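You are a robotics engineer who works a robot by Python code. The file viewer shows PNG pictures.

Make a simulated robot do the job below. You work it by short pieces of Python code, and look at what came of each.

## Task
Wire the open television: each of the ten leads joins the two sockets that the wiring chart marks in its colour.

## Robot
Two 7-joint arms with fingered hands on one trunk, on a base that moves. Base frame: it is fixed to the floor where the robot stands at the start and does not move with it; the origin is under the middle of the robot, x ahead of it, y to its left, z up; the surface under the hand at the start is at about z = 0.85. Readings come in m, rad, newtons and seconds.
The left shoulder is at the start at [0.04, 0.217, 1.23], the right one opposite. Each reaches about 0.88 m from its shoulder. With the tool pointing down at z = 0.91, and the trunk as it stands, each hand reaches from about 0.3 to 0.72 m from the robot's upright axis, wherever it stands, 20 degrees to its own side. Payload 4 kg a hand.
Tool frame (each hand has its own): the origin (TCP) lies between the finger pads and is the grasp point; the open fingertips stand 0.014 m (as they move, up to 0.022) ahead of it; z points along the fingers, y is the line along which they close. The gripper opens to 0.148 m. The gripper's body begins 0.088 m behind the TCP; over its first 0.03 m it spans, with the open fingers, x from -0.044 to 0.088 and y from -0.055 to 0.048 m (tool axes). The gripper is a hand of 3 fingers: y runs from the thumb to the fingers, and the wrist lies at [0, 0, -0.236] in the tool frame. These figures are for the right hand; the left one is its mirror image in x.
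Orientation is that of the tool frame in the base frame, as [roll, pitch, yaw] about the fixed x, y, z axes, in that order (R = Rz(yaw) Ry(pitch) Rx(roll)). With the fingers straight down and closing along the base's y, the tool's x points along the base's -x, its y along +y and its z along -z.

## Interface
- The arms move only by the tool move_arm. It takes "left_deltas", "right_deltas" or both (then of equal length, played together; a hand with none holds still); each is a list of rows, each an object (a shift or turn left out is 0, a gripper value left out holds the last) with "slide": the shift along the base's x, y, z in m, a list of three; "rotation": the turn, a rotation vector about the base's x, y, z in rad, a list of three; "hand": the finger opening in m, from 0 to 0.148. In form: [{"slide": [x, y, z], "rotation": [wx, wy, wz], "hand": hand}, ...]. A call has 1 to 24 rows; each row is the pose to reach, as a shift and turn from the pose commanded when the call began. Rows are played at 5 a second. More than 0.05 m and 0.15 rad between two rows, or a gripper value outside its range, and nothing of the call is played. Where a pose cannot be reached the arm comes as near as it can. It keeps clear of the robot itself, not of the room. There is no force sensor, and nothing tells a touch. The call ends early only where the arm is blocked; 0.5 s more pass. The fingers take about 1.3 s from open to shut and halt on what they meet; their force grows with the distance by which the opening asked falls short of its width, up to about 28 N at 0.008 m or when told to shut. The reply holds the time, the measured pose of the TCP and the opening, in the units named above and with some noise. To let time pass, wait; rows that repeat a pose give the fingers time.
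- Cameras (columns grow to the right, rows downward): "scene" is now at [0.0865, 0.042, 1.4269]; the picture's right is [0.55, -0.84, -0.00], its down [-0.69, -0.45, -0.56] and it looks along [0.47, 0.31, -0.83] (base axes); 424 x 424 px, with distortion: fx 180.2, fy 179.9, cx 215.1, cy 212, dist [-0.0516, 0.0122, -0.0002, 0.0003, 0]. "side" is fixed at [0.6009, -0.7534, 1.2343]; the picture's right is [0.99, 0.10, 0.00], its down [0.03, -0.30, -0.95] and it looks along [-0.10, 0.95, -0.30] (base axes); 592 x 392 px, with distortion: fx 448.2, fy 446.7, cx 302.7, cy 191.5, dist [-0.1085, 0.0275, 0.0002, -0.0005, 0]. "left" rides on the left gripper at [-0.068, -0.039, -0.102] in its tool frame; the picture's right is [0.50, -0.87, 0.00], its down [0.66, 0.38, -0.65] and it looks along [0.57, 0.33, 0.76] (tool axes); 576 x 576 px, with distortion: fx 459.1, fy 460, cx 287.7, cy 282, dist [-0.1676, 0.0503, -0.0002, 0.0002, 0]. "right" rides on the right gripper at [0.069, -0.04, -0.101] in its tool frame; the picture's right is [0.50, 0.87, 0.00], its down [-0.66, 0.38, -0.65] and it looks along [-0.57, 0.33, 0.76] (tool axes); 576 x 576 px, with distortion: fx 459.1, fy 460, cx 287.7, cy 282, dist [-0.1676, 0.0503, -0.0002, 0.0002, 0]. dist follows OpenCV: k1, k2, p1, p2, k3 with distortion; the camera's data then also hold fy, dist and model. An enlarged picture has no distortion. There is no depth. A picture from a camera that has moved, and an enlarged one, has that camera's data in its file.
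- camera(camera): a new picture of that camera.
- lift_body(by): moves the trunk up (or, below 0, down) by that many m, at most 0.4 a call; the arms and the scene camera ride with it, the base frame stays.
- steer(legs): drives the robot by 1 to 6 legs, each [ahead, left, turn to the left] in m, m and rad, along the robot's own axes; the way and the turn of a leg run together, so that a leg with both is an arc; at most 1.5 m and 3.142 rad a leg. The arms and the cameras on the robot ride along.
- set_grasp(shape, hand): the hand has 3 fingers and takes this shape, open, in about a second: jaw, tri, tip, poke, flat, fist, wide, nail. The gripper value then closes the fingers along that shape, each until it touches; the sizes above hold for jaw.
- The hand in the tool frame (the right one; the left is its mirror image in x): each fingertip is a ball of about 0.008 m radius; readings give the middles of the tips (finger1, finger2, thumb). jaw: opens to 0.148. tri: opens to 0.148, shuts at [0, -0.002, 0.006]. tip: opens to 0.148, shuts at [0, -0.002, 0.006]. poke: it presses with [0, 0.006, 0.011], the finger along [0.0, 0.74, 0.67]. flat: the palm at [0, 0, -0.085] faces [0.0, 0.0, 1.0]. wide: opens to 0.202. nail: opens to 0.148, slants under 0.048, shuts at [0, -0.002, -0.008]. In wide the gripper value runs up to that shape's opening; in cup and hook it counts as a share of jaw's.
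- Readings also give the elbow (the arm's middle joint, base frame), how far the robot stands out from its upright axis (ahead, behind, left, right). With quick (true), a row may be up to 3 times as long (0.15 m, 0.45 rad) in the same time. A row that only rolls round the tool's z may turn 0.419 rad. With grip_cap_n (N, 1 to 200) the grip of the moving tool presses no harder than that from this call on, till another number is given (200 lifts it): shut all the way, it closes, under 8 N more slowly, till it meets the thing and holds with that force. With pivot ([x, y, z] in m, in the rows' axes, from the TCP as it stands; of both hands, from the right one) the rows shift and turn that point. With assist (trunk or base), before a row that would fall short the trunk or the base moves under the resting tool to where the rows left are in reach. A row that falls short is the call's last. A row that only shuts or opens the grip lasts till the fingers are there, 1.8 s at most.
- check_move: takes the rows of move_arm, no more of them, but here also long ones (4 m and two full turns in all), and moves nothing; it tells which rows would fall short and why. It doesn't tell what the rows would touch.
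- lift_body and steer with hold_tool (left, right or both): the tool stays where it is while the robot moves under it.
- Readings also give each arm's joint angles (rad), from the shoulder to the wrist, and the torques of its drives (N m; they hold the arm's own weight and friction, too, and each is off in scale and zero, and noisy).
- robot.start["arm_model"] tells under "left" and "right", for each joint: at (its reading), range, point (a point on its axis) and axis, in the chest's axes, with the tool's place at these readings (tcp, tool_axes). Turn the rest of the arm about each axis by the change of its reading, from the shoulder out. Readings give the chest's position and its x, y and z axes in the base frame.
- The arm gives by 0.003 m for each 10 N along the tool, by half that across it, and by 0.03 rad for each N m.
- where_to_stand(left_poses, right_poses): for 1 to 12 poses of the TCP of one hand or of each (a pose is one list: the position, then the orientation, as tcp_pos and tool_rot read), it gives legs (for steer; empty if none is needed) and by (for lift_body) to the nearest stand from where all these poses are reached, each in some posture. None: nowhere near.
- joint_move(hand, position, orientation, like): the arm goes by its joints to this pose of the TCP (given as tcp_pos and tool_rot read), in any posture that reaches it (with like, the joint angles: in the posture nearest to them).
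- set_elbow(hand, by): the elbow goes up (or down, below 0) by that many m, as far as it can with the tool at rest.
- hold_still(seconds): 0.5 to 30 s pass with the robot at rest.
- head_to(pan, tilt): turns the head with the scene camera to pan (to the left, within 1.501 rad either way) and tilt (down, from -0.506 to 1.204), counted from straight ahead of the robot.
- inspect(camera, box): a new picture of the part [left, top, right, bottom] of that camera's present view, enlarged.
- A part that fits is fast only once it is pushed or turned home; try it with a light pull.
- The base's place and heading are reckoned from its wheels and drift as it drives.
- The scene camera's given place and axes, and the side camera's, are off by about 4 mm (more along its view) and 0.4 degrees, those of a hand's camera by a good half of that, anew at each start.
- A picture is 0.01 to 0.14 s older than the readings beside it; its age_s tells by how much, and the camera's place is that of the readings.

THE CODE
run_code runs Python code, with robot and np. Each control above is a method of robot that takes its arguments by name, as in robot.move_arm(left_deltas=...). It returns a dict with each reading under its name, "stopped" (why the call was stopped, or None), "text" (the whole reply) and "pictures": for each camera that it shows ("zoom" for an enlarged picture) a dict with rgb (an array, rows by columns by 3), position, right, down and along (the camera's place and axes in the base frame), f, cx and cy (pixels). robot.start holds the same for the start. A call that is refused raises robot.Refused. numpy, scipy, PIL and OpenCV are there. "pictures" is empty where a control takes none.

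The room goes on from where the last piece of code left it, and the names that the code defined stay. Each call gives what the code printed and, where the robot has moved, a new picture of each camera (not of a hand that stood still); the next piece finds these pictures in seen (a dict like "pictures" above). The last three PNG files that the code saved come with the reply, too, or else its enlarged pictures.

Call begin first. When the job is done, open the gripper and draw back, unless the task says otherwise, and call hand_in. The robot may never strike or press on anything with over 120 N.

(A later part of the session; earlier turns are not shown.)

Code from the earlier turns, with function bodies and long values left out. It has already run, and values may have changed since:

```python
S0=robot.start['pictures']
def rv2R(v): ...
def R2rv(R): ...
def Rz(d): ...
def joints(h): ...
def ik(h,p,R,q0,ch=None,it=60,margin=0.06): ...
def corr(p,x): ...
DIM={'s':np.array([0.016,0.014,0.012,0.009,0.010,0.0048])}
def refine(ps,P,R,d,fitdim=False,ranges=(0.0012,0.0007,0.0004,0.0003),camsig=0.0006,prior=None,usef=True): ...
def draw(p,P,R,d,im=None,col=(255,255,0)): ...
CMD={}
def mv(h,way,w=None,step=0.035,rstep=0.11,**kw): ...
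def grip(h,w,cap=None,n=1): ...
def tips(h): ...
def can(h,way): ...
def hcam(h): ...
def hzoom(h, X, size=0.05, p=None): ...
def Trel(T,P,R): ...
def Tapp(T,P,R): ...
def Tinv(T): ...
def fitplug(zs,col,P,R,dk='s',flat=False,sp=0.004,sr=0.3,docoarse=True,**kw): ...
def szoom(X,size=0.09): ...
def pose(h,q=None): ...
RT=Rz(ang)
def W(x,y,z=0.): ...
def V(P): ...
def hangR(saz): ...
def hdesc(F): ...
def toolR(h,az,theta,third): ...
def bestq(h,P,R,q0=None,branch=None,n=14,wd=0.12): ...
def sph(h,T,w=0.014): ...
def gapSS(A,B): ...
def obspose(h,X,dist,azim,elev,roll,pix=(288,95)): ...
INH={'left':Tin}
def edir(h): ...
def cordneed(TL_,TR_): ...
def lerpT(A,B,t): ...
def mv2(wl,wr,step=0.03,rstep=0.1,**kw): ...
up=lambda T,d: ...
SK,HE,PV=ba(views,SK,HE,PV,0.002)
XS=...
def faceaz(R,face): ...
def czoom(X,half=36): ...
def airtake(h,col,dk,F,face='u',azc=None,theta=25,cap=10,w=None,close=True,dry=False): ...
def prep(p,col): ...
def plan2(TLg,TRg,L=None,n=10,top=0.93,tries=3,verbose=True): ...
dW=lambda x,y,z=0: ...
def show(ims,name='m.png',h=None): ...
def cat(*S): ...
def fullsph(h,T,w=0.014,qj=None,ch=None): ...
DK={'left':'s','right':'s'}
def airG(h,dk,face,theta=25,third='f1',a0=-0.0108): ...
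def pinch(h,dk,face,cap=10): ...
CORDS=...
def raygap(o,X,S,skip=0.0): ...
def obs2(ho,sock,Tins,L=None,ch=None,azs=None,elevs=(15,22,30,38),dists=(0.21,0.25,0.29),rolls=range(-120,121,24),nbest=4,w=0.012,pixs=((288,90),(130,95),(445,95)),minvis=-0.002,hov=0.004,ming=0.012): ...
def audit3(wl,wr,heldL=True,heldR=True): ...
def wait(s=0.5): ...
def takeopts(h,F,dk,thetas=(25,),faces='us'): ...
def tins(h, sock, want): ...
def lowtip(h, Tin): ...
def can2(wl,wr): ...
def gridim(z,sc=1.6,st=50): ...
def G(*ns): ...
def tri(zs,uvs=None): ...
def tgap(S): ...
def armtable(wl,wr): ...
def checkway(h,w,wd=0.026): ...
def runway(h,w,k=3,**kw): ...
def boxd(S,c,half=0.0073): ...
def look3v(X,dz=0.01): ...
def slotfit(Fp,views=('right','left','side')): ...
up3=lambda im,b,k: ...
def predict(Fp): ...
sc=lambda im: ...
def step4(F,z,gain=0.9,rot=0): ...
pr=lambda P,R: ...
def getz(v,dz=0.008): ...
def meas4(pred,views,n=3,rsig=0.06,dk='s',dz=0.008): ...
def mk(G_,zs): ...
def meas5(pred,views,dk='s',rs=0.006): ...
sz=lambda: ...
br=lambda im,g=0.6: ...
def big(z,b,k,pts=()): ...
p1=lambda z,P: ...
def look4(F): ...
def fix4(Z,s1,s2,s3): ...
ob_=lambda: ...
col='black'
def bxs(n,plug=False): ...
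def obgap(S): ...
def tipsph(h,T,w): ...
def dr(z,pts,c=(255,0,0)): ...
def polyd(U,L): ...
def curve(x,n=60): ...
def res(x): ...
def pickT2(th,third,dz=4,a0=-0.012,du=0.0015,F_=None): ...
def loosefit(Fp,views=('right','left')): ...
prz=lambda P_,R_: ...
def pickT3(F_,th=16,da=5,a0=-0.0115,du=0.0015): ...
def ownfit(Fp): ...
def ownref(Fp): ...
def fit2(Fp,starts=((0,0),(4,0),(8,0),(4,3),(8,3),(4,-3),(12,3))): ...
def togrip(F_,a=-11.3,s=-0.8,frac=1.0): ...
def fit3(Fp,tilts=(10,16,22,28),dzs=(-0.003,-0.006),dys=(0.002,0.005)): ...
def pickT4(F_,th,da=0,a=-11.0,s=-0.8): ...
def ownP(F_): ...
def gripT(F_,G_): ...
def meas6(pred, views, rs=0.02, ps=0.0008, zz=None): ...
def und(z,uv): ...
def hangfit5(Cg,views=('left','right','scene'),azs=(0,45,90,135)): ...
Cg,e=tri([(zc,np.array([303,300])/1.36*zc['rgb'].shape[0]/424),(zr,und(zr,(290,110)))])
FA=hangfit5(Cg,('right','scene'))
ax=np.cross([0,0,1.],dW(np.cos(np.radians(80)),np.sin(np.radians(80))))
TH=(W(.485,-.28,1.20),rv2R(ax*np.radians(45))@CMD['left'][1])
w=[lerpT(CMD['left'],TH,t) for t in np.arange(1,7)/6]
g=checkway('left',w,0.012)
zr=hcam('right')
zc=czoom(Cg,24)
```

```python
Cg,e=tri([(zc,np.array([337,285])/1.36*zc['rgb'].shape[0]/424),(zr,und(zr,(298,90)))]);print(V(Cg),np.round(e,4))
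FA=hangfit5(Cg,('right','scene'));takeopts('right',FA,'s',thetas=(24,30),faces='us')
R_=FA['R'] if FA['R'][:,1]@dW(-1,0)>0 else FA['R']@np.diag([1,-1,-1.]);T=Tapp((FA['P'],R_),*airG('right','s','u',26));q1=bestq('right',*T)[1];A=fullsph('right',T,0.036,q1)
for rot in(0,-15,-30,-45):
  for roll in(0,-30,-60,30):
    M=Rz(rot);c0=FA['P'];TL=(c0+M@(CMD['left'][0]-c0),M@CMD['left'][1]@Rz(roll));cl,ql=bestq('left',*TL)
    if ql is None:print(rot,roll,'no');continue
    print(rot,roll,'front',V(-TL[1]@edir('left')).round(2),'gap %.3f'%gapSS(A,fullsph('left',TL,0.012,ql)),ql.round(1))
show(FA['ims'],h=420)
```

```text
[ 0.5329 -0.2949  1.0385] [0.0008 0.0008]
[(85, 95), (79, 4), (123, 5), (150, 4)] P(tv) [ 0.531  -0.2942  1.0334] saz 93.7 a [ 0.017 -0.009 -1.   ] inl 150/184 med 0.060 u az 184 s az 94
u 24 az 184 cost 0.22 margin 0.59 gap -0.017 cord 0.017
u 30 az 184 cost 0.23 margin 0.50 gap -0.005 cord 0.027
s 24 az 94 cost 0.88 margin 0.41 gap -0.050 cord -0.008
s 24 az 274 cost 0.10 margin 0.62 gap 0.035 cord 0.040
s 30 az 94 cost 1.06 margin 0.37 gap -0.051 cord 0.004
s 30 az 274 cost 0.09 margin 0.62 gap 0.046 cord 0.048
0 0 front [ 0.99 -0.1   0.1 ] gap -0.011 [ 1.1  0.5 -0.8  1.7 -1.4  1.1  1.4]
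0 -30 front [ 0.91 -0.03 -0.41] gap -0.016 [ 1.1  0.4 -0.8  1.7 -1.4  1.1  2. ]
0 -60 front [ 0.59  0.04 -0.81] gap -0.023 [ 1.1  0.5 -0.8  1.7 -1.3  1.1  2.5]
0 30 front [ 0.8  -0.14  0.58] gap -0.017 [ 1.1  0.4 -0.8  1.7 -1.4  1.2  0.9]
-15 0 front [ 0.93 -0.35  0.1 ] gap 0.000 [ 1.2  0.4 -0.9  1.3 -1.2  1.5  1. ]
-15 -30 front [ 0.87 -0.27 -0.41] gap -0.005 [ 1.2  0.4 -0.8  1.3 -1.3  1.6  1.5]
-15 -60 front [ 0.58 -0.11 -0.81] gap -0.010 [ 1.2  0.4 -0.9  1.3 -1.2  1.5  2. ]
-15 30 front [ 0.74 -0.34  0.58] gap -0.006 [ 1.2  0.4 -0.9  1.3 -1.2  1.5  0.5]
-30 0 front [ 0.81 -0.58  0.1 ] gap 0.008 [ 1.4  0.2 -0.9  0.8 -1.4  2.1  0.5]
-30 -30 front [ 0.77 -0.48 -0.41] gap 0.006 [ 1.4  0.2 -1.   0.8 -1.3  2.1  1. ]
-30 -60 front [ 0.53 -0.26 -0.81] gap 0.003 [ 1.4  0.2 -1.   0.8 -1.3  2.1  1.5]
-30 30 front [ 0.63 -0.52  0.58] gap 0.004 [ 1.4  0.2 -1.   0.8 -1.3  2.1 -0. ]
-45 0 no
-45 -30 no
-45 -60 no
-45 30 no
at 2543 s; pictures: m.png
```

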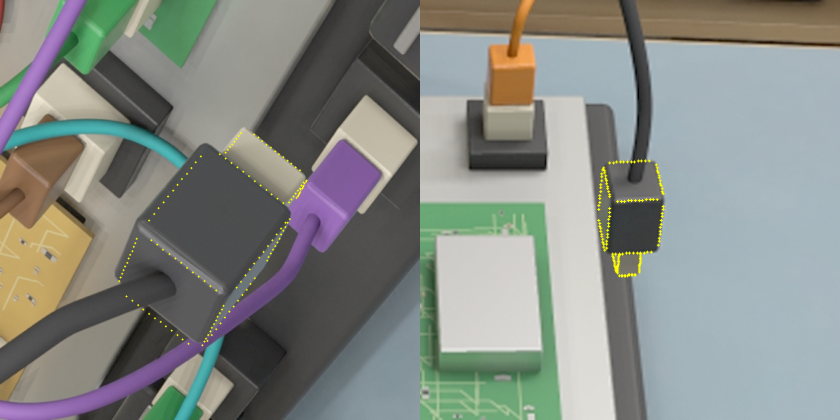

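```python
cb=CORDS.pop('black',None);INH['right']=Tinv(airG('right','s','s',24));DK['right']='s'
sock='blackA';X=SK[sock];TA2,flA=tins('left','blackA',180);print(bestq('left',*TA2),{k:float(v) for k,v in obgap(tipsph('left',TA2,0.0205)).items() if v<12})
oA=obs2('right','blackA',TA2,L=0.22,azs=range(300,346,15),nbest=6)
TB3,flB=tins('right','blackB',180);print(bestq('right',*TB3))
FA2=airtake('right',col,'s',FA,face='s',azc=274,theta=24,close=False)
if FA2 is not None:
    print(FA2['ok'],lowtip('right',Trel(pose('right'),FA2['P'],FA2['R'])).tolist());show([br(i) for i in FA2['ims']]+[br(czoom(FA2['P'],24)['rgb'])],h=520)
```

```text
left blackA flip 0 z [ 0.41 -0.   -0.91] cords {'teal': 0.0} plugs 0.007
(np.float64(0.5188009354570684), array([ 1.4956,  0.0428, -1.7881,  1.3435, -2.4521,  1.485 ,  2.0445])) {'blackA': 4.1, 'tealA': 4.0, 'blackB': 7.5, 'pcb': 4.9}
10 candidates
sc 0.02 az 300 el 30 D 0.21 roll -24 vis 6.8 gap 0.025 cord 0.071 need 0.200 (445, 95) [ 0.639 -0.315  0.99 ] [ 1.3  0.3 -0.9  0.7  2.3 -1.8 -2.4]
sc 0.39 az 300 el 38 D 0.21 roll -24 vis 4.7 gap 0.016 cord 0.063 need 0.200 (445, 95) [ 0.632 -0.303  0.997] [ 1.2  0.4 -0.9  0.9  2.2 -1.7 -2.3]
right blackB flip 0 z [ 0.41  0.   -0.91] cords {} plugs 0.060
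(np.float64(0.24797231683623286), array([ 1.1385,  0.4176, -1.309 ,  1.8738,  1.4829, -2.0385, -0.0998]))
face s az 274 tool z [-0.01  0.4  -0.92] hand gap 0.035 tv 0.182
[52, 51, 31, 32] P(tv) [ 0.5325 -0.2946  1.032 ] saz -86.5 a [ 0.023  0.03  -0.999] inl 52/79 med 0.078
P(tv) [ 0.5328 -0.2946  1.0326] saz -84.8 a [-0.016  0.015 -1.   ] inl 53/69 med 0.051 d [  5.6   7.5 -16. ] rv [0.6 2.3 1.3]
P(tv) [ 0.5349 -0.294   1.0315] saz -84.3 a [-0.001  0.047 -0.999] inl 64/77 med 0.041 d [-0.9  0.5 -1.4] rv [2.  0.2 0.7]
P(tv) [ 0.5338 -0.2942  1.0323] saz -82.5 a [-0.01   0.045 -0.999] inl 65/75 med 0.050 d [ 0.   0.9 -0.5] rv [-0.2  0.2  1.9]
P(tv) [ 0.534  -0.2943  1.0325] saz -80.8 a [-0.014  0.045 -0.999] inl 64/78 med 0.062 d [ 0.3 -1.1 -0.4] rv [-0.2  0.2  1.5]
True [[5.4, -0.0, 28.8], [-11.1, -21.9, -7.5], [-11.5, 23.8, -5.1]]
at 2559 s; pictures: scene, right, side, m.png
```

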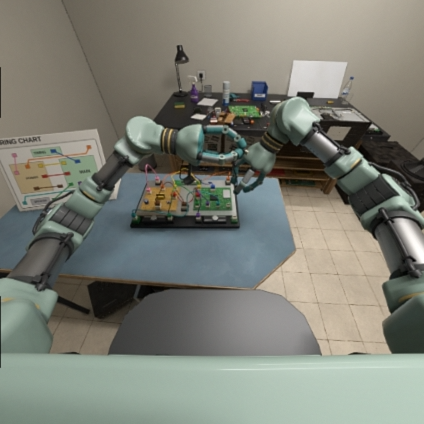

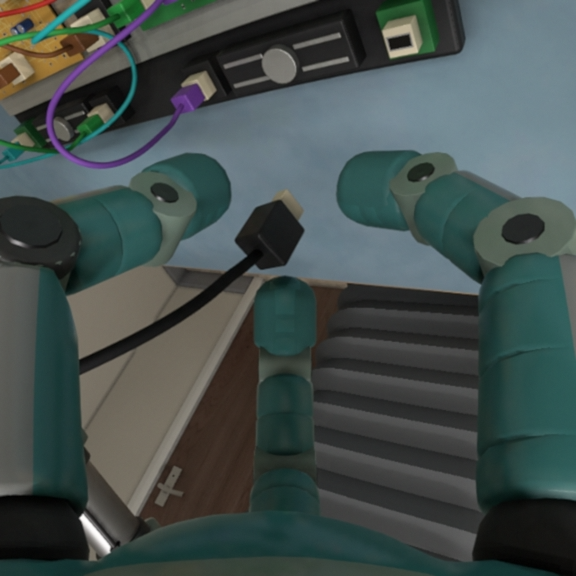

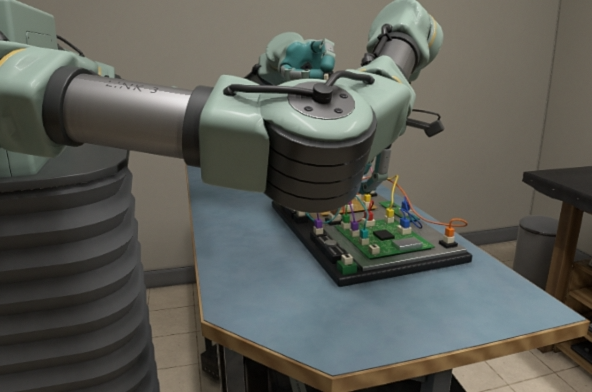

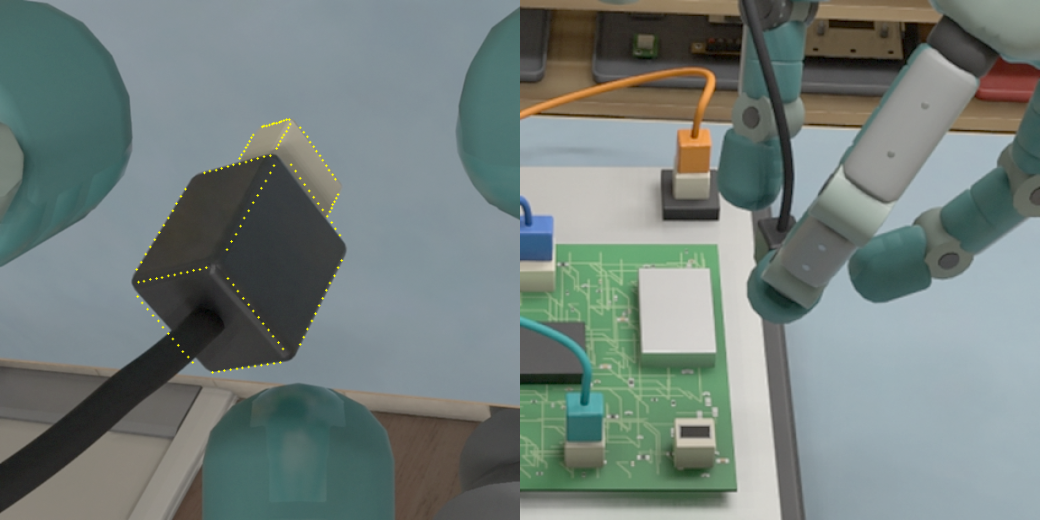

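```python
h='right';grip('right',0.027);wait(1.2)
def airref(Fp):
    zq=hzoom('right',Fp['P']-0.005*Fp['R'][:,0],0.045);zc=czoom(Fp['P'],14);prep(zq,col)
    pr=lambda P_,R_:np.r_[(P_[2]-1.0327)/0.0006,(P_-Fp['P'])[:2]/0.003,np.cross(R_[:,0],[0,0,-1.])/0.03,R2rv(R_@Fp['R'].T)/0.1]
    c=[refine([zq],Fp['P']+dW(*d)*1e-3,Fp['R'],DIM['s'],camsig=1e-5,prior=pr,ranges=(0.0015,0.001,0.0006,0.0004,0.0003)) for d in((0,0,0),(1,0,0),(-1,0,0),(0,1,0),(0,-1,0))]
    F_=max(c,key=lambda f:f['inl']);F_['t']=lowtip('right',Trel(zq['tool'],F_['P'],F_['R']))
    print([f['inl'] for f in c],hdesc(F_),'tips',F_['t'].tolist());F_['im']=br(draw(zq,F_['P'],F_['R'],DIM['s']));return F_
FA3=airref(FA2);ims=[FA3['im']]
for it in range(2):
    d=FA3['R']@(np.array([-11.2,0,-1.0])-FA3['t'][1:].mean(0))*1e-3;print('shift',(RT.T@d*1000).round(1))
    if np.linalg.norm(d)<0.0008 or FA3['inl']<40:break
    mv('right',[(CMD['right'][0]+d,CMD['right'][1])],step=0.003,verbose=False,blend=0);wait(0.7);FA3=airref(FA3);ims.append(FA3['im'])
show(ims,h=520)
```

```text
[60, 59, 60, 59, 66] P(tv) [ 0.535  -0.2942  1.0332] saz -76.8 a [-0.024  0.032 -0.999] inl 66/77 med 0.043 tips [[1.5, -3.7, 26.2], [-12.2, -17.6, -3.0], [-11.7, 18.0, -0.6]]
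shift [-0.  -0.8 -0.8]
[49, 50, 59, 47, 55] P(tv) [ 0.5346 -0.2942  1.0332] saz -75.0 a [-0.022  0.026 -0.999] inl 59/79 med 0.076 tips [[2.9, -4.2, 26.9], [-11.0, -17.3, -2.6], [-10.5, 18.2, 0.8]]
shift [-0.5 -0.   0.5]
at 2564 s; pictures: scene, right, side, m.png
```

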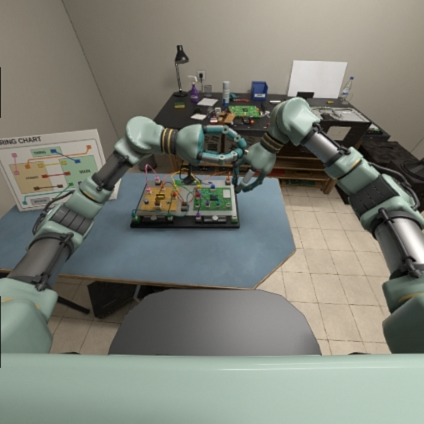

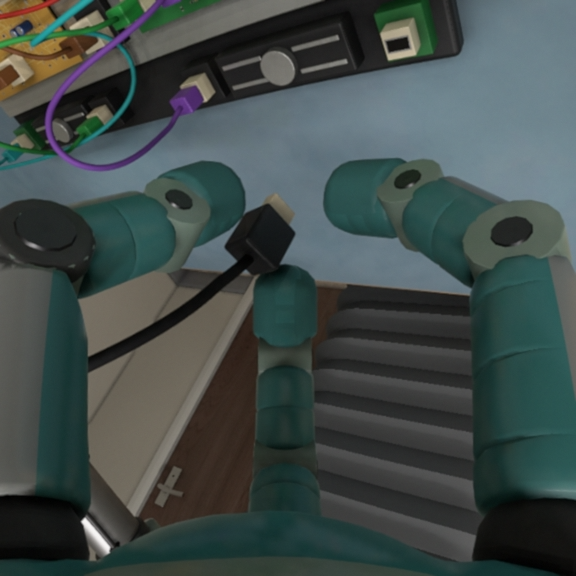

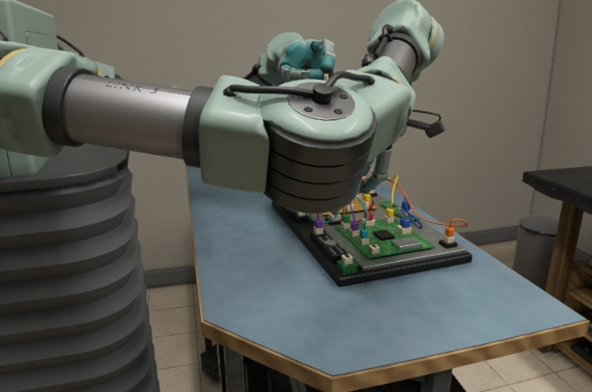

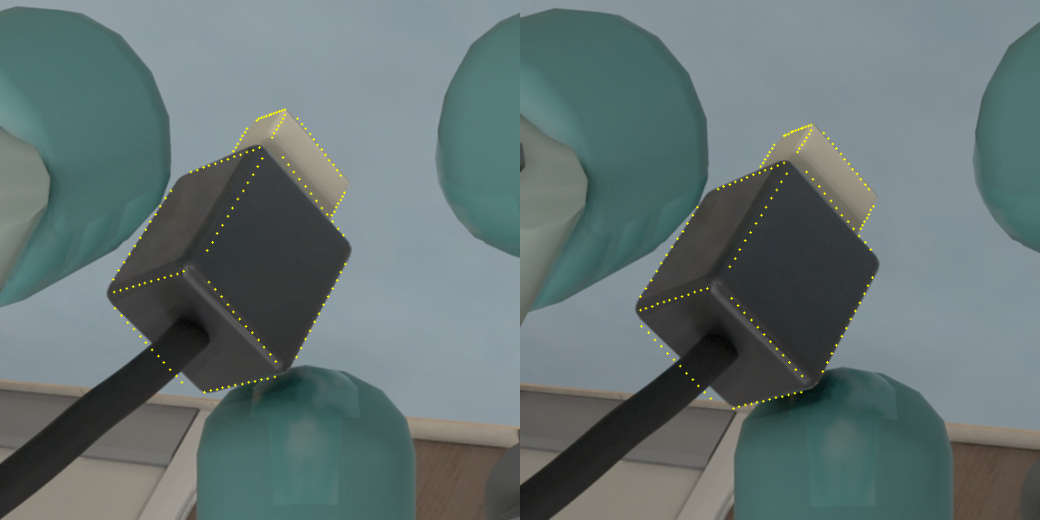

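```python
c0=FA3['P'];M=Rz(6.5);mv('right',[(c0+M@(CMD['right'][0]-c0)+[0,0,0.0004],M@CMD['right'][1])],step=0.003,rstep=0.06,verbose=False,blend=0);wait(0.4)
FA3=airref(FA3);INH['right']=Trel(pose('right'),FA3['P'],FA3['R'])
pinch('right','s','s',10)
Pn=Tapp(pose('right'),*INH['right']);print(lowtip('right',INH['right']).tolist())
zq=hzoom('right',Pn[0],0.05);zc=czoom(Pn[0],14);zs_=szoom(Pn[0],0.03)
show([FA3['im']]+[br(draw(z,*Pn,DIM['s'])) for z in(zq,zc,zs_)],h=450)
```

```text
[63, 33, 64, 58, 62] P(tv) [ 0.5328 -0.2939  1.0328] saz -74.5 a [-0.024  0.019 -1.   ] inl 64/77 med 0.065 tips [[1.4, -1.0, 29.3], [-12.6, -16.9, 1.2], [-11.9, 18.7, 1.1]]
[  0.3   1.1  -1.7 -10.5   9.1   4.7  -0.2 -12.8   6.5] 0.0119
[[-13.7, 2.0, 14.3], [-10.1, -10.1, 6.4], [-9.7, 14.1, 4.5]]
at 2569 s; pictures: scene, right, side, m.png
```

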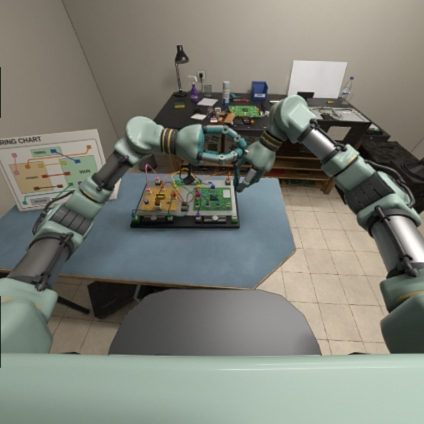

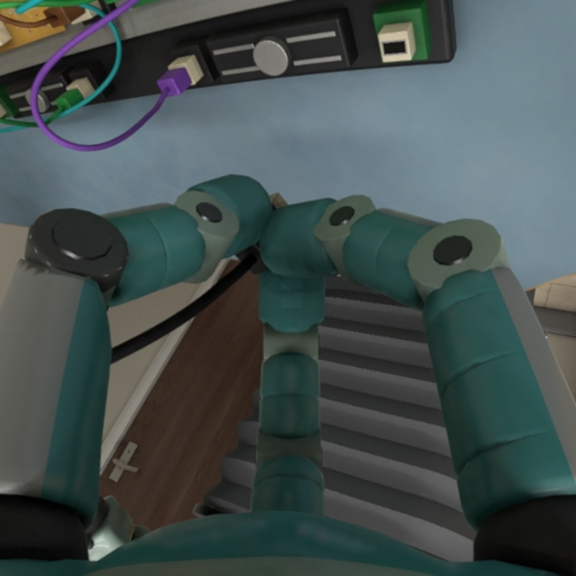

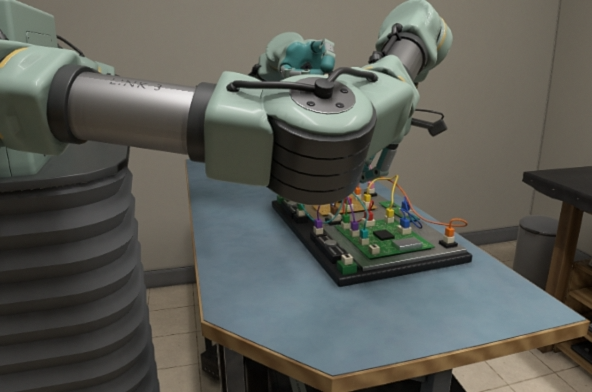

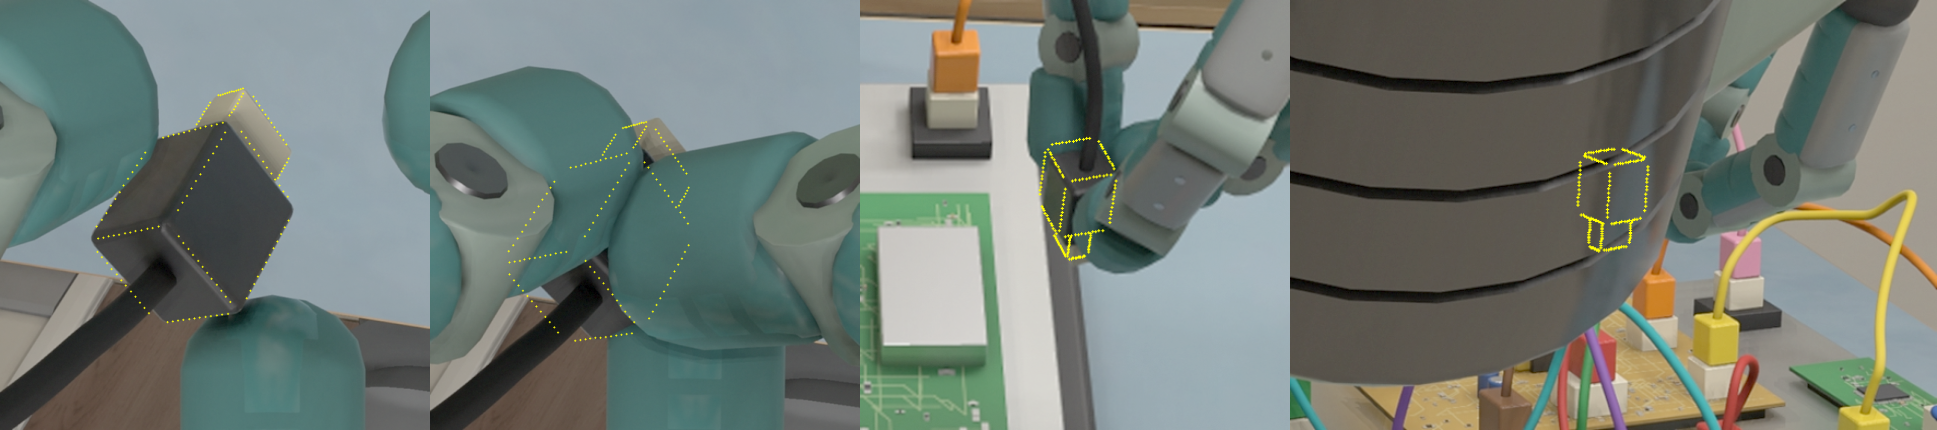

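```python
grip('right',0.027,cap=5);wait(1.0);d=FA3['R']@np.array([0.0005,-0.0008,-0.003]);mv('right',[(CMD['right'][0]+d,CMD['right'][1])],step=0.003,verbose=False,blend=0);wait(2.5)
FA4=airref(FA3);ims=[FA4['im']]
FA4b=fitplug([hzoom('right',FA4['P']-0.005*FA4['R'][:,0],0.045)],col,FA4['P'],FA4['R'],'s',sp=0.0015,sr=0.12,prior=lambda P_,R_:np.r_[(P_[2]-1.0327)/0.0006,np.cross(R_[:,0],[0,0,-1.])/0.03],camsig=1e-5);print(hdesc(FA4b))
show(ims+[br(czoom(FA4['P'],14)['rgb'])],h=520)
```

```text
[32, 38, 31, 34, 34] P(tv) [ 0.5349 -0.295   1.0344] saz -65.7 a [-0.134  0.092 -0.987] inl 38/59 med 0.094 tips [[2.4, -5.8, 26.3], [-7.0, -19.8, -6.3], [-9.4, 16.7, -0.7]]
P(tv) [ 0.535  -0.2947  1.0314] saz -68.1 a [-0.022  0.02  -1.   ] inl 48/82 med 0.131
at 2576 s; pictures: scene, right, side, m.png
```

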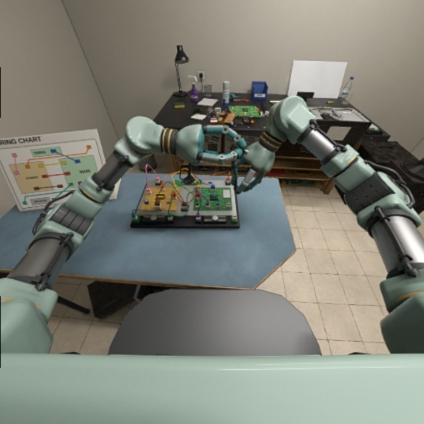

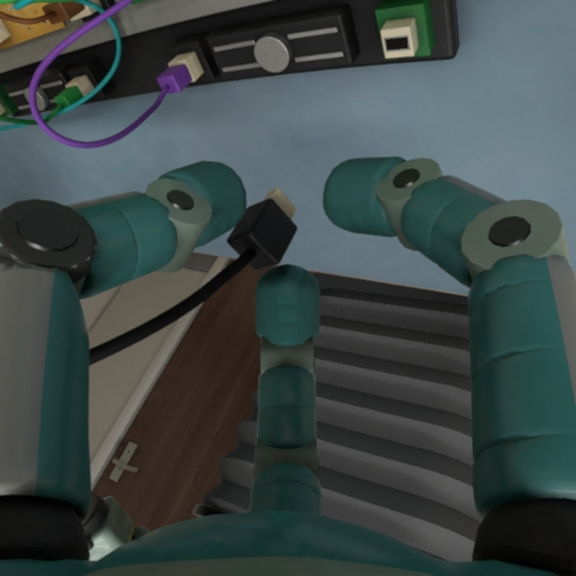

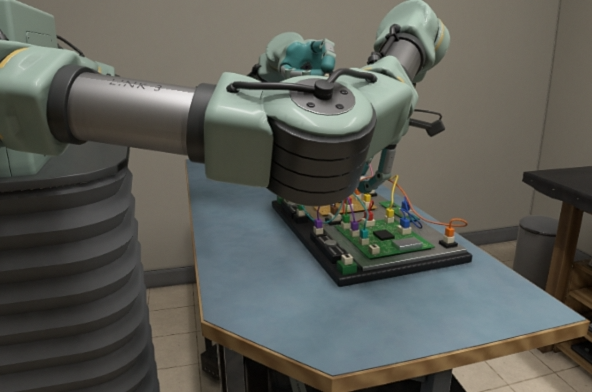

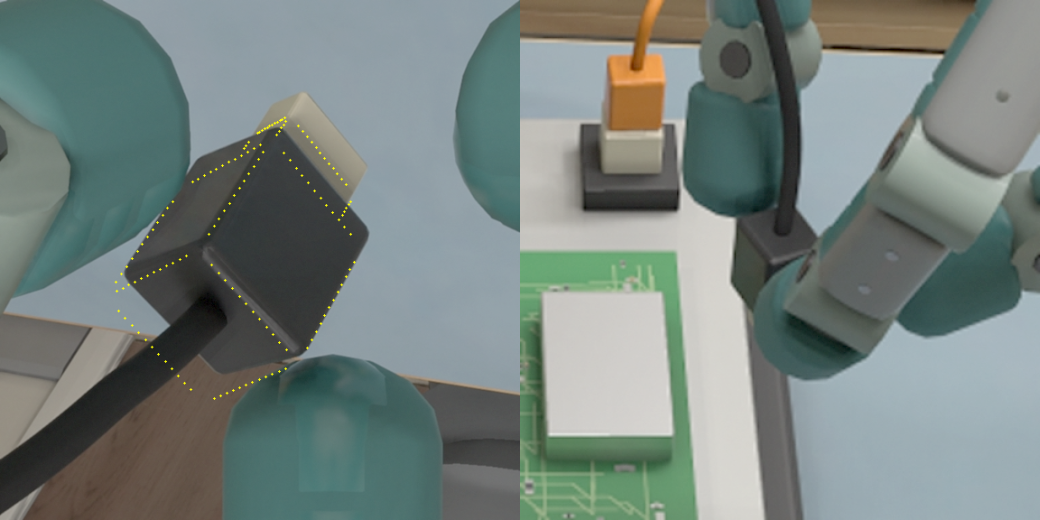

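```python
def airref2(Fp,yaws=(0,6,12),z0=1.0327):
    zq=hzoom('right',Fp['P']-0.005*Fp['R'][:,0],0.045);prep(zq,col);c=[]
    for yw in yaws:
        R0=Rz(yw)@Fp['R'];R0=rv2R(np.cross(R0[:,0],[0,0,-1.]))@R0
        pr=lambda P_,R_:np.r_[(P_[2]-z0)/0.0006,(P_-Fp['P'])[:2]/0.003,np.cross(R_[:,0],[0,0,-1.])/0.02,R2rv(R_@R0.T)/0.1]
        for d in((0,0,0),(1.5,0,0),(-1.5,0,0),(0,1.5,0),(0,-1.5,0)):
            c.append(refine([zq],np.r_[Fp['P'][:2],z0]+dW(*d)*1e-3,R0,DIM['s'],camsig=1e-5,prior=pr,ranges=(0.0015,0.001,0.0006,0.0004,0.0003)))
    F_=max(c,key=lambda f:f['inl']);F_['t']=lowtip('right',Trel(zq['tool'],F_['P'],F_['R']));F_['tool']=zq['tool']
    print(hdesc(F_),'tips',F_['t'].tolist());F_['im']=br(draw(zq,F_['P'],F_['R'],DIM['s']));return F_
FA4=airref2(FA4b);ims=[FA4['im']]
for it in range(3):
    t=FA4['t'];yaw=np.degrees(np.arctan2(t[2,2]-t[1,2],t[2,1]-t[1,1]));e=np.array([-11.0,0,-1.5])-t[1:].mean(0);print('yaw',round(yaw,1),'err',e.round(1))
    if (np.linalg.norm(e)<1.0 and abs(yaw)<4) or FA4['inl']<45:break
    c0=FA4['P']+FA4['R']@t[1:].mean(0)*1e-3;M=Rz(yaw if abs(yaw)>2.5 else 0)
    mv('right',[(c0+M@(CMD['right'][0]-c0)+FA4['R']@e*1e-3,M@CMD['right'][1])],step=0.003,rstep=0.06,verbose=False,blend=0);wait(0.5);FA4=airref2(FA4,(0,4));ims.append(FA4['im'])
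show(ims,h=450)
```

```text
P(tv) [ 0.5347 -0.2943  1.0311] saz -64.5 a [-0.01  -0.014 -1.   ] inl 73/84 med 0.059 tips [[2.6, -6.6, 26.5], [-12.5, -19.4, -4.5], [-11.5, 17.1, 1.7]]
yaw 9.6 err [ 1.   1.1 -0.1]
P(tv) [ 0.5352 -0.2934  1.0299] saz -66.6 a [ 0.001 -0.008 -1.   ] inl 56/83 med 0.117 tips [[3.0, 0.7, 27.3], [-12.2, -18.1, -0.4], [-10.9, 18.9, -1.9]]
yaw -2.3 err [ 0.6 -0.4 -0.4]
at 2578 s; pictures: scene, right, side, m.png
```

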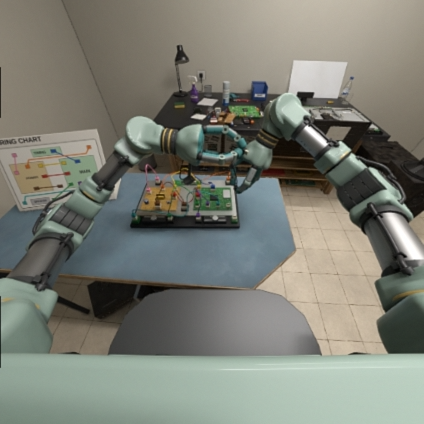

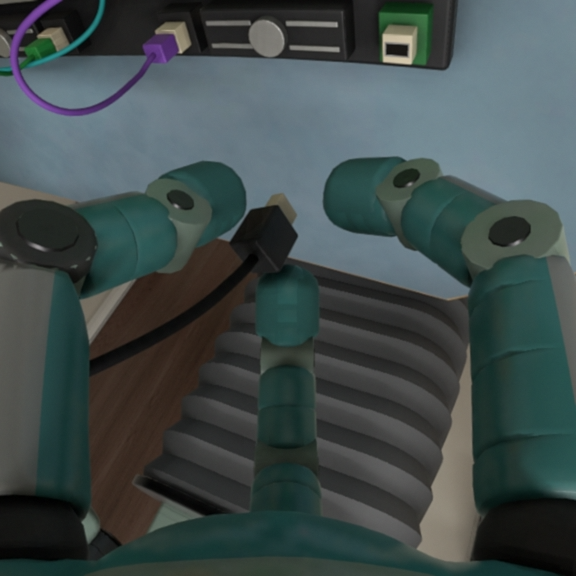

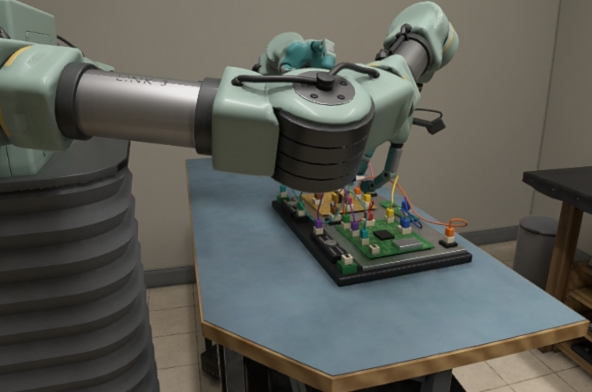

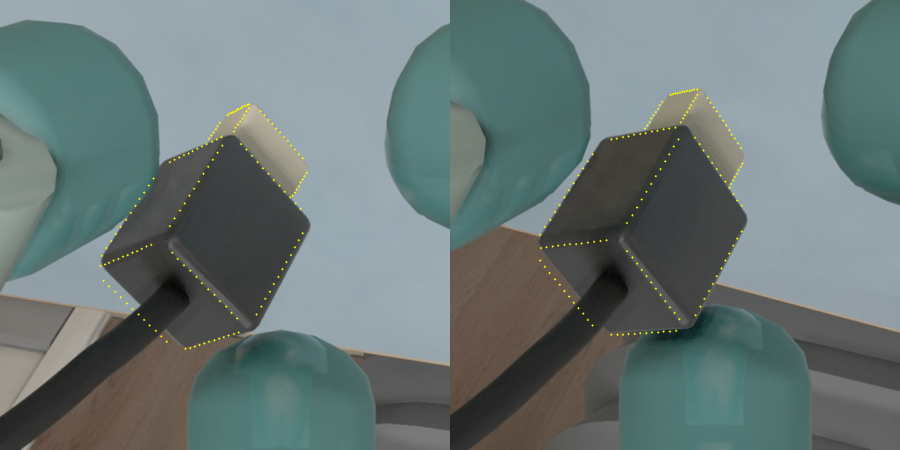

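```python
INH['right']=Trel(pose('right'),FA4['P'],FA4['R'])
pinch('right','s','s',10)
Pn=Tapp(pose('right'),*INH['right']);print(lowtip('right',INH['right']).tolist())
zq=hzoom('right',Pn[0],0.05);zc=czoom(Pn[0],14)
show([br(draw(z,*Pn,DIM['s'])) for z in(zq,zc)]+[br(zc['rgb'])],h=500)
```

```text
[  3.9   2.6   2.2 -11.8   7.4   5.6  -0.8 -14.3   6. ] 0.0122
[[-9.2, 2.1, 13.5], [-11.3, -10.0, 2.0], [-11.5, 14.3, 0.5]]
at 2583 s; pictures: scene, right, side, m.png
```

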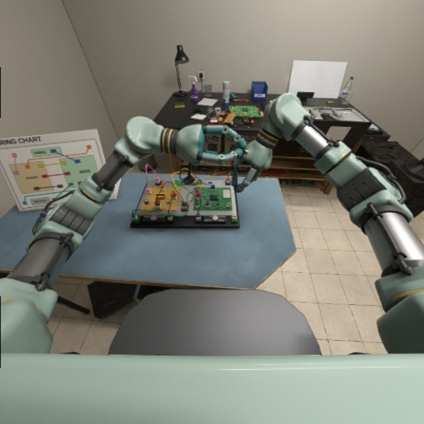

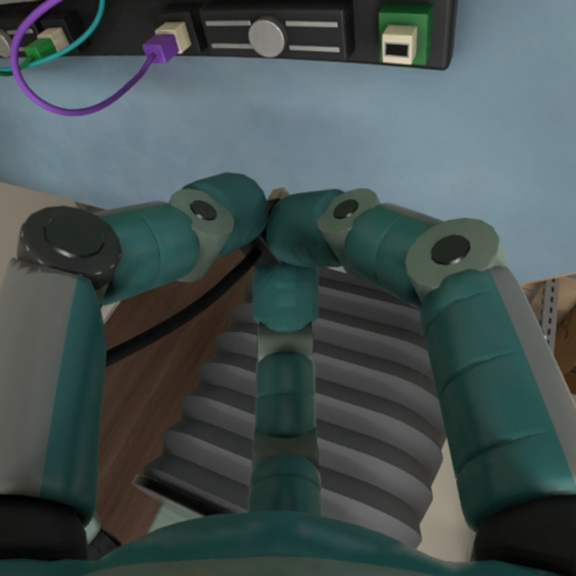

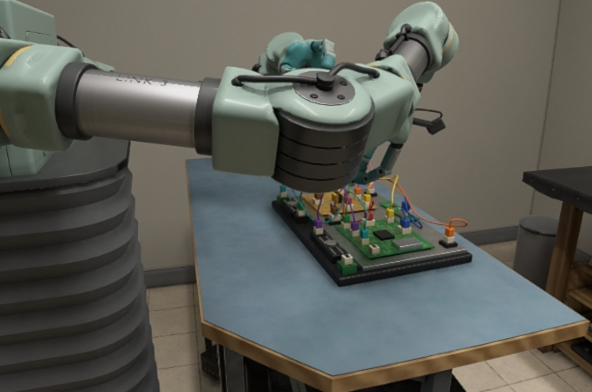

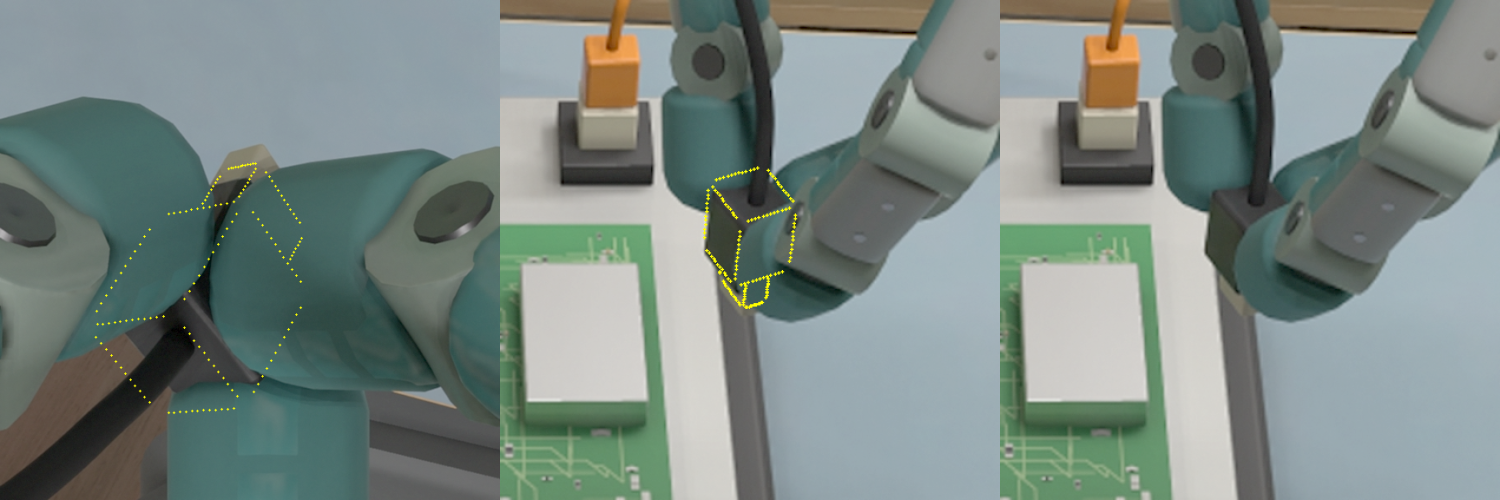

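```python
P_,R_=INH['right'];INH['right']=(P_+R_@np.array([0.0005,0.0021,0.0]),R_)
h='left';sock='blackA';X=SK[sock];TA2,fl=tins('left','blackA',180)
oA=obs2('right','blackA',TA2,L=0.225,azs=range(225,331,15),nbest=10)
print(V(TA2[0]),V(CMD['left'][0]),V(CMD['right'][0]),'need now %.3f'%cordneed(CMD['left'],CMD['right']))
```

```text
left blackA flip 0 z [ 0.41 -0.   -0.91] cords {'teal': 0.0} plugs 0.007
69 candidates
sc -0.46 az 285 el 15 D 0.21 roll -24 vis 9.1 gap 0.027 cord 0.117 need 0.183 (130, 95) [ 0.561 -0.377  0.939] [ 1.2  0.4 -1.   0.7  2.6 -2.1 -2.6]
sc -0.26 az 270 el 15 D 0.21 roll -48 vis 8.4 gap 0.021 cord 0.096 need 0.190 (288, 90) [ 0.557 -0.357  0.95 ] [ 0.7  0.6 -0.5  1.5  2.1 -1.4 -2.6]
sc -0.25 az 300 el 30 D 0.21 roll -24 vis 6.8 gap 0.025 cord 0.070 need 0.200 (445, 95) [ 0.639 -0.315  0.99 ] [ 1.3  0.3 -0.9  0.7  2.3 -1.8 -2.4]
sc -0.25 az 285 el 22 D 0.21 roll 0 vis 7.5 gap 0.036 cord 0.092 need 0.211 (445, 95) [ 0.651 -0.338  0.969] [ 1.3  0.4 -1.   0.7  2.4 -1.6 -1.9]
sc -0.21 az 285 el 22 D 0.21 roll -24 vis 7.5 gap 0.022 cord 0.085 need 0.203 (445, 95) [ 0.631 -0.338  0.982] [ 1.1  0.5 -0.8  1.1  2.2 -1.5 -2.2]
sc -0.19 az 285 el 15 D 0.21 roll -24 vis 9.1 gap 0.028 cord 0.092 need 0.206 (445, 95) [ 0.633 -0.348  0.973] [ 1.   0.5 -0.8  0.9  2.4 -1.5 -2.3]
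sc -0.13 az 285 el 22 D 0.21 roll -48 vis 7.5 gap 0.028 cord 0.121 need 0.197 (130, 95) [ 0.559 -0.38   0.928] [ 1.   0.5 -0.7  1.1  2.3 -1.9 -2.8]
sc -0.06 az 255 el 15 D 0.21 roll -48 vis 8.2 gap 0.022 cord 0.092 need 0.201 (288, 90) [ 0.538 -0.346  0.95 ] [ 0.5  0.7 -0.5  1.8  1.7 -1.1 -2.3]
sc -0.05 az 285 el 30 D 0.21 roll 0 vis 5.4 gap 0.027 cord 0.084 need 0.209 (445, 95) [ 0.648 -0.328  0.978] [ 1.3  0.4 -1.1  0.9  2.2 -1.6 -1.8]
sc 0.06 az 285 el 15 D 0.21 roll -48 vis 9.1 gap 0.021 cord 0.098 need 0.184 (288, 90) [ 0.579 -0.363  0.95 ] [ 0.9  0.5 -0.6  1.   2.4 -1.8 -2.8]
[ 0.5814 -0.2764  0.909 ] [ 0.4849 -0.2801  1.1997] [ 0.5385 -0.3015  1.0428] need now 0.210
at 2583 s; pictures: none, as the robot has not moved
```

```python
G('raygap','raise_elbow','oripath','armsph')
pS=corr(S0['side'],XS)['position'];print(V(pS))
TAh=up(TA2,0.035);qL=bestq('left',*TAh)[1]
for i,T in enumerate(oA):
    c,q1=bestq('right',*T)
    if q1 is None:print(i,'no');continue
    A=fullsph('right',T,0.012,q1);print(i,'side ray %.3f'%raygap(pS,X,A),'elbow z',q1.round(1),'need hover %.3f'%cordneed(TAh,T),'gap hover %.3f'%gapSS(cat(A,(np.array([Tapp(T,*INH['right'])[0]]),np.array([0.012]))),fullsph('left',TAh,0.012,qL)),'table %.3f'%tgap((A[0][27:],A[1][27:])))
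print('left blocks side',raygap(pS,X,fullsph('left',up(TA2,0.01),0.012)))
```

```text
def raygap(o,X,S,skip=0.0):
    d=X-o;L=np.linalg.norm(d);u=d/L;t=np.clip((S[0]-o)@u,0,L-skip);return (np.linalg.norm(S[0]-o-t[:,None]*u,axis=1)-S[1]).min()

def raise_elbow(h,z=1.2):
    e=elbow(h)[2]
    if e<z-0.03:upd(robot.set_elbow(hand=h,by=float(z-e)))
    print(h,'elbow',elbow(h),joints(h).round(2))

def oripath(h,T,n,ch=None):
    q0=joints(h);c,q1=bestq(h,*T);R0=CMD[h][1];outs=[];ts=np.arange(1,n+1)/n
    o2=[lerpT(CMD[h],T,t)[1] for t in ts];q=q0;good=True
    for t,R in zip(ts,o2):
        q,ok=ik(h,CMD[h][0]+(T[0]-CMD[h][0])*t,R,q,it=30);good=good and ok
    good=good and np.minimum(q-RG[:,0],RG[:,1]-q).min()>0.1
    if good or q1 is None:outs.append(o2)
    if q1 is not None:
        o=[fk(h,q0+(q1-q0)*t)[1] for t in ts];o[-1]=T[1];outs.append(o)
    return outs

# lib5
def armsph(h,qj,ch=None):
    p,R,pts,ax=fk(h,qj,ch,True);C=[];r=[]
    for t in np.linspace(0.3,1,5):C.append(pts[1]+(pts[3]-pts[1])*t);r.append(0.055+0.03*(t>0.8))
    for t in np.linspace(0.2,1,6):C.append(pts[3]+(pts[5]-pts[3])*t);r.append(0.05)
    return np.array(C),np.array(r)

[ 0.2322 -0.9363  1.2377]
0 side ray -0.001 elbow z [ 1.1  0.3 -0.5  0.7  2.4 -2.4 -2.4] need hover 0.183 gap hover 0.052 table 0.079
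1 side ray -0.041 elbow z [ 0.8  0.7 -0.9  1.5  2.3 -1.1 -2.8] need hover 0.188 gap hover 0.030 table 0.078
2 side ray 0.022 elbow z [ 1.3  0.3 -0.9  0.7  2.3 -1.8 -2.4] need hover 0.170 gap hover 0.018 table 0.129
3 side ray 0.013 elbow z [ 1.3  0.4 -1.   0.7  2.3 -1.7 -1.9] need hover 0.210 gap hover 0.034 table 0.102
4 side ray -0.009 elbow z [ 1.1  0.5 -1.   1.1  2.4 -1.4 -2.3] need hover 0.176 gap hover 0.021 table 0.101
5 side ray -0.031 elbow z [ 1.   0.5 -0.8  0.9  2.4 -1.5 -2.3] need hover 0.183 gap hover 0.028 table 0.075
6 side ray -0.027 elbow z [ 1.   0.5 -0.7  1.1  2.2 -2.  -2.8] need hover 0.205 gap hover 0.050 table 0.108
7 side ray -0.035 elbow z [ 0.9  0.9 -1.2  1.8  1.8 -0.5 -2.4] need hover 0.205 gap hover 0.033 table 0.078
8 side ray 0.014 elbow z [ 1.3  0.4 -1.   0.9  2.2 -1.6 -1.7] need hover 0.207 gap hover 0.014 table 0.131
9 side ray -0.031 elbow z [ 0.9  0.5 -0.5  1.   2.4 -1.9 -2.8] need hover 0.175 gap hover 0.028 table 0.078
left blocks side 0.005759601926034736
at 2583 s; pictures: none, as the robot has not moved
```

```python
for az_,el,rl in((300,30,-24),(297,25,-20),(295,24,-14),(293,22,-16)):
    T=obspose('right',X,0.21,az_,el,rl,(445,95));c,q1=bestq('right',*T)
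    if q1 is None:print(az_,'no');continue
    A=cat(fullsph('right',T,0.012,q1),(np.array([Tapp(T,*INH['right'])[0]]),np.array([0.012])))
    print(az_,el,rl,V(T[0]),'front',V(-T[1]@edir('right')).round(2),'side ray %.3f'%raygap(pS,X,A),q1.round(1),'need %.3f %.3f'%(cordneed(TAh,T),cordneed(TA2,T)),'gap %.3f %.3f'%(gapSS(A,fullsph('left',TAh,0.012,qL)),gapSS(A,fullsph('left',TA2,0.012))),can('right',[T])[0])
TOr=obspose('right',X,0.21,295,24,-14,(445,95))
TL1=up(TA2,0.10);TR1=(TOr[0]+dW(0,-0.015,0.07),TOr[1])
r=plan2(TL1,TR1,L=0.235,n=12)
if r:
    audit3(*r);print(armtable(*r));print([round(float(np.linalg.norm(Tapp(a,*INH['left'])[0]-Tapp(b,*INH['right'])[0])),3) for a,b in zip(*r)],[round(float(cordneed(a,b)),3) for a,b in zip(*r)])
```

```text
300 30 -24 [ 0.6386 -0.3152  0.9905] front [0.48 0.57 0.67] side ray 0.022 [ 1.3  0.3 -0.9  0.7  2.3 -1.8 -2.4] need 0.170 0.200 gap 0.018 0.026 True
297 25 -20 [ 0.6438 -0.3236  0.9837] front [0.59 0.49 0.64] side ray 0.025 [ 1.3  0.3 -0.9  0.6  2.4 -1.8 -2.4] need 0.175 0.202 gap 0.024 0.030 True
295 24 -14 [ 0.6481 -0.3257  0.9798] front [0.68 0.46 0.57] side ray 0.032 [ 1.3  0.3 -0.9  0.5  2.4 -1.8 -2.3] need 0.191 0.204 gap 0.020 0.027 True
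293 22 -16 [ 0.6458 -0.3306  0.9784] front [0.68 0.42 0.6 ] side ray 0.016 [ 1.2  0.3 -0.9  0.6  2.4 -1.7 -2.3] need 0.190 0.204 gap 0.034 0.034 True
plan2 cost 0.07 hh 0.041 cord 0.196 tv 0.080 True
full gap 0.037 (start 0.050) min|j6| 1.16 cords 0.054 chart 0.332 [ 1.7  0.1 -1.8  1.4 -2.3  1.6  2. ] [ 1.4  0.4 -1.   0.6  2.5 -1.9 -2.1]
{'left': np.float64(0.18449999999999997), 'right': np.float64(0.16689999999999997)}
[0.154, 0.134, 0.121, 0.116, 0.116, 0.119, 0.12, 0.116, 0.106, 0.093, 0.084, 0.087] [0.192, 0.179, 0.173, 0.175, 0.181, 0.189, 0.195, 0.196, 0.191, 0.183, 0.178, 0.188]
at 2583 s; pictures: scene, side
```

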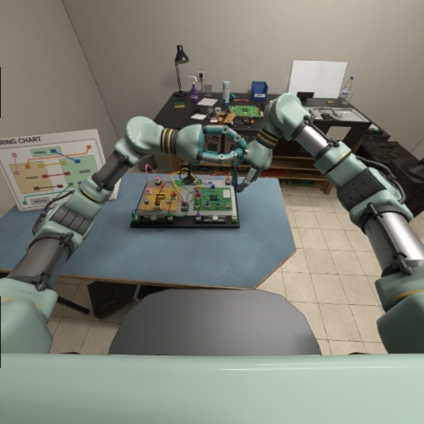

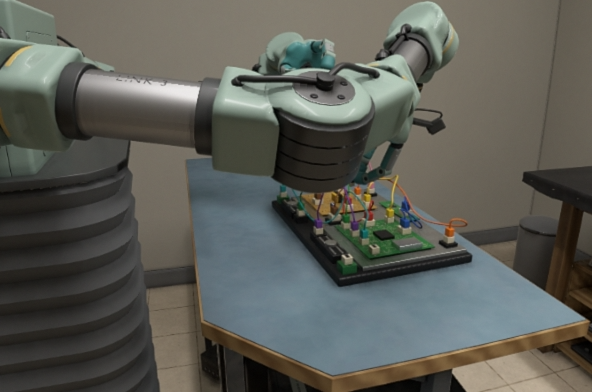

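```python
wl,wr=r;ims=[]
for a,b in((0,6),(6,12)):
    ok,t=can2(wl[a:b],wr[a:b])
    if not ok:print(t);break
    mv2(wl[a:b],wr[a:b],step=0.02,rstep=0.07,verbose=False);wait(0.5);Cm=(CMD['left'][0]+CMD['right'][0])/2
    ims+=[br(czoom(Cm,50)['rgb']),szoom(Cm,0.22)['rgb'][:,100:500]]
print(joints('left').round(2),joints('right').round(2),tips('left').ravel()*1000,tips('right').ravel()*1000);show(ims,h=450)
```

```text
[ 1.71  0.06 -1.76  1.42 -2.3   1.58  2.  ] [ 1.37  0.37 -0.95  0.66  2.49 -1.86 -2.09] [ -0.1  -0.1  -2.1  12.    6.3   6.   -0.2 -14.7   6. ] [  3.1   2.3   2.  -13.3   7.3   5.   -0.2 -13.9   4.7]
at 2592 s; pictures: scene, right, left, side, m.png
```

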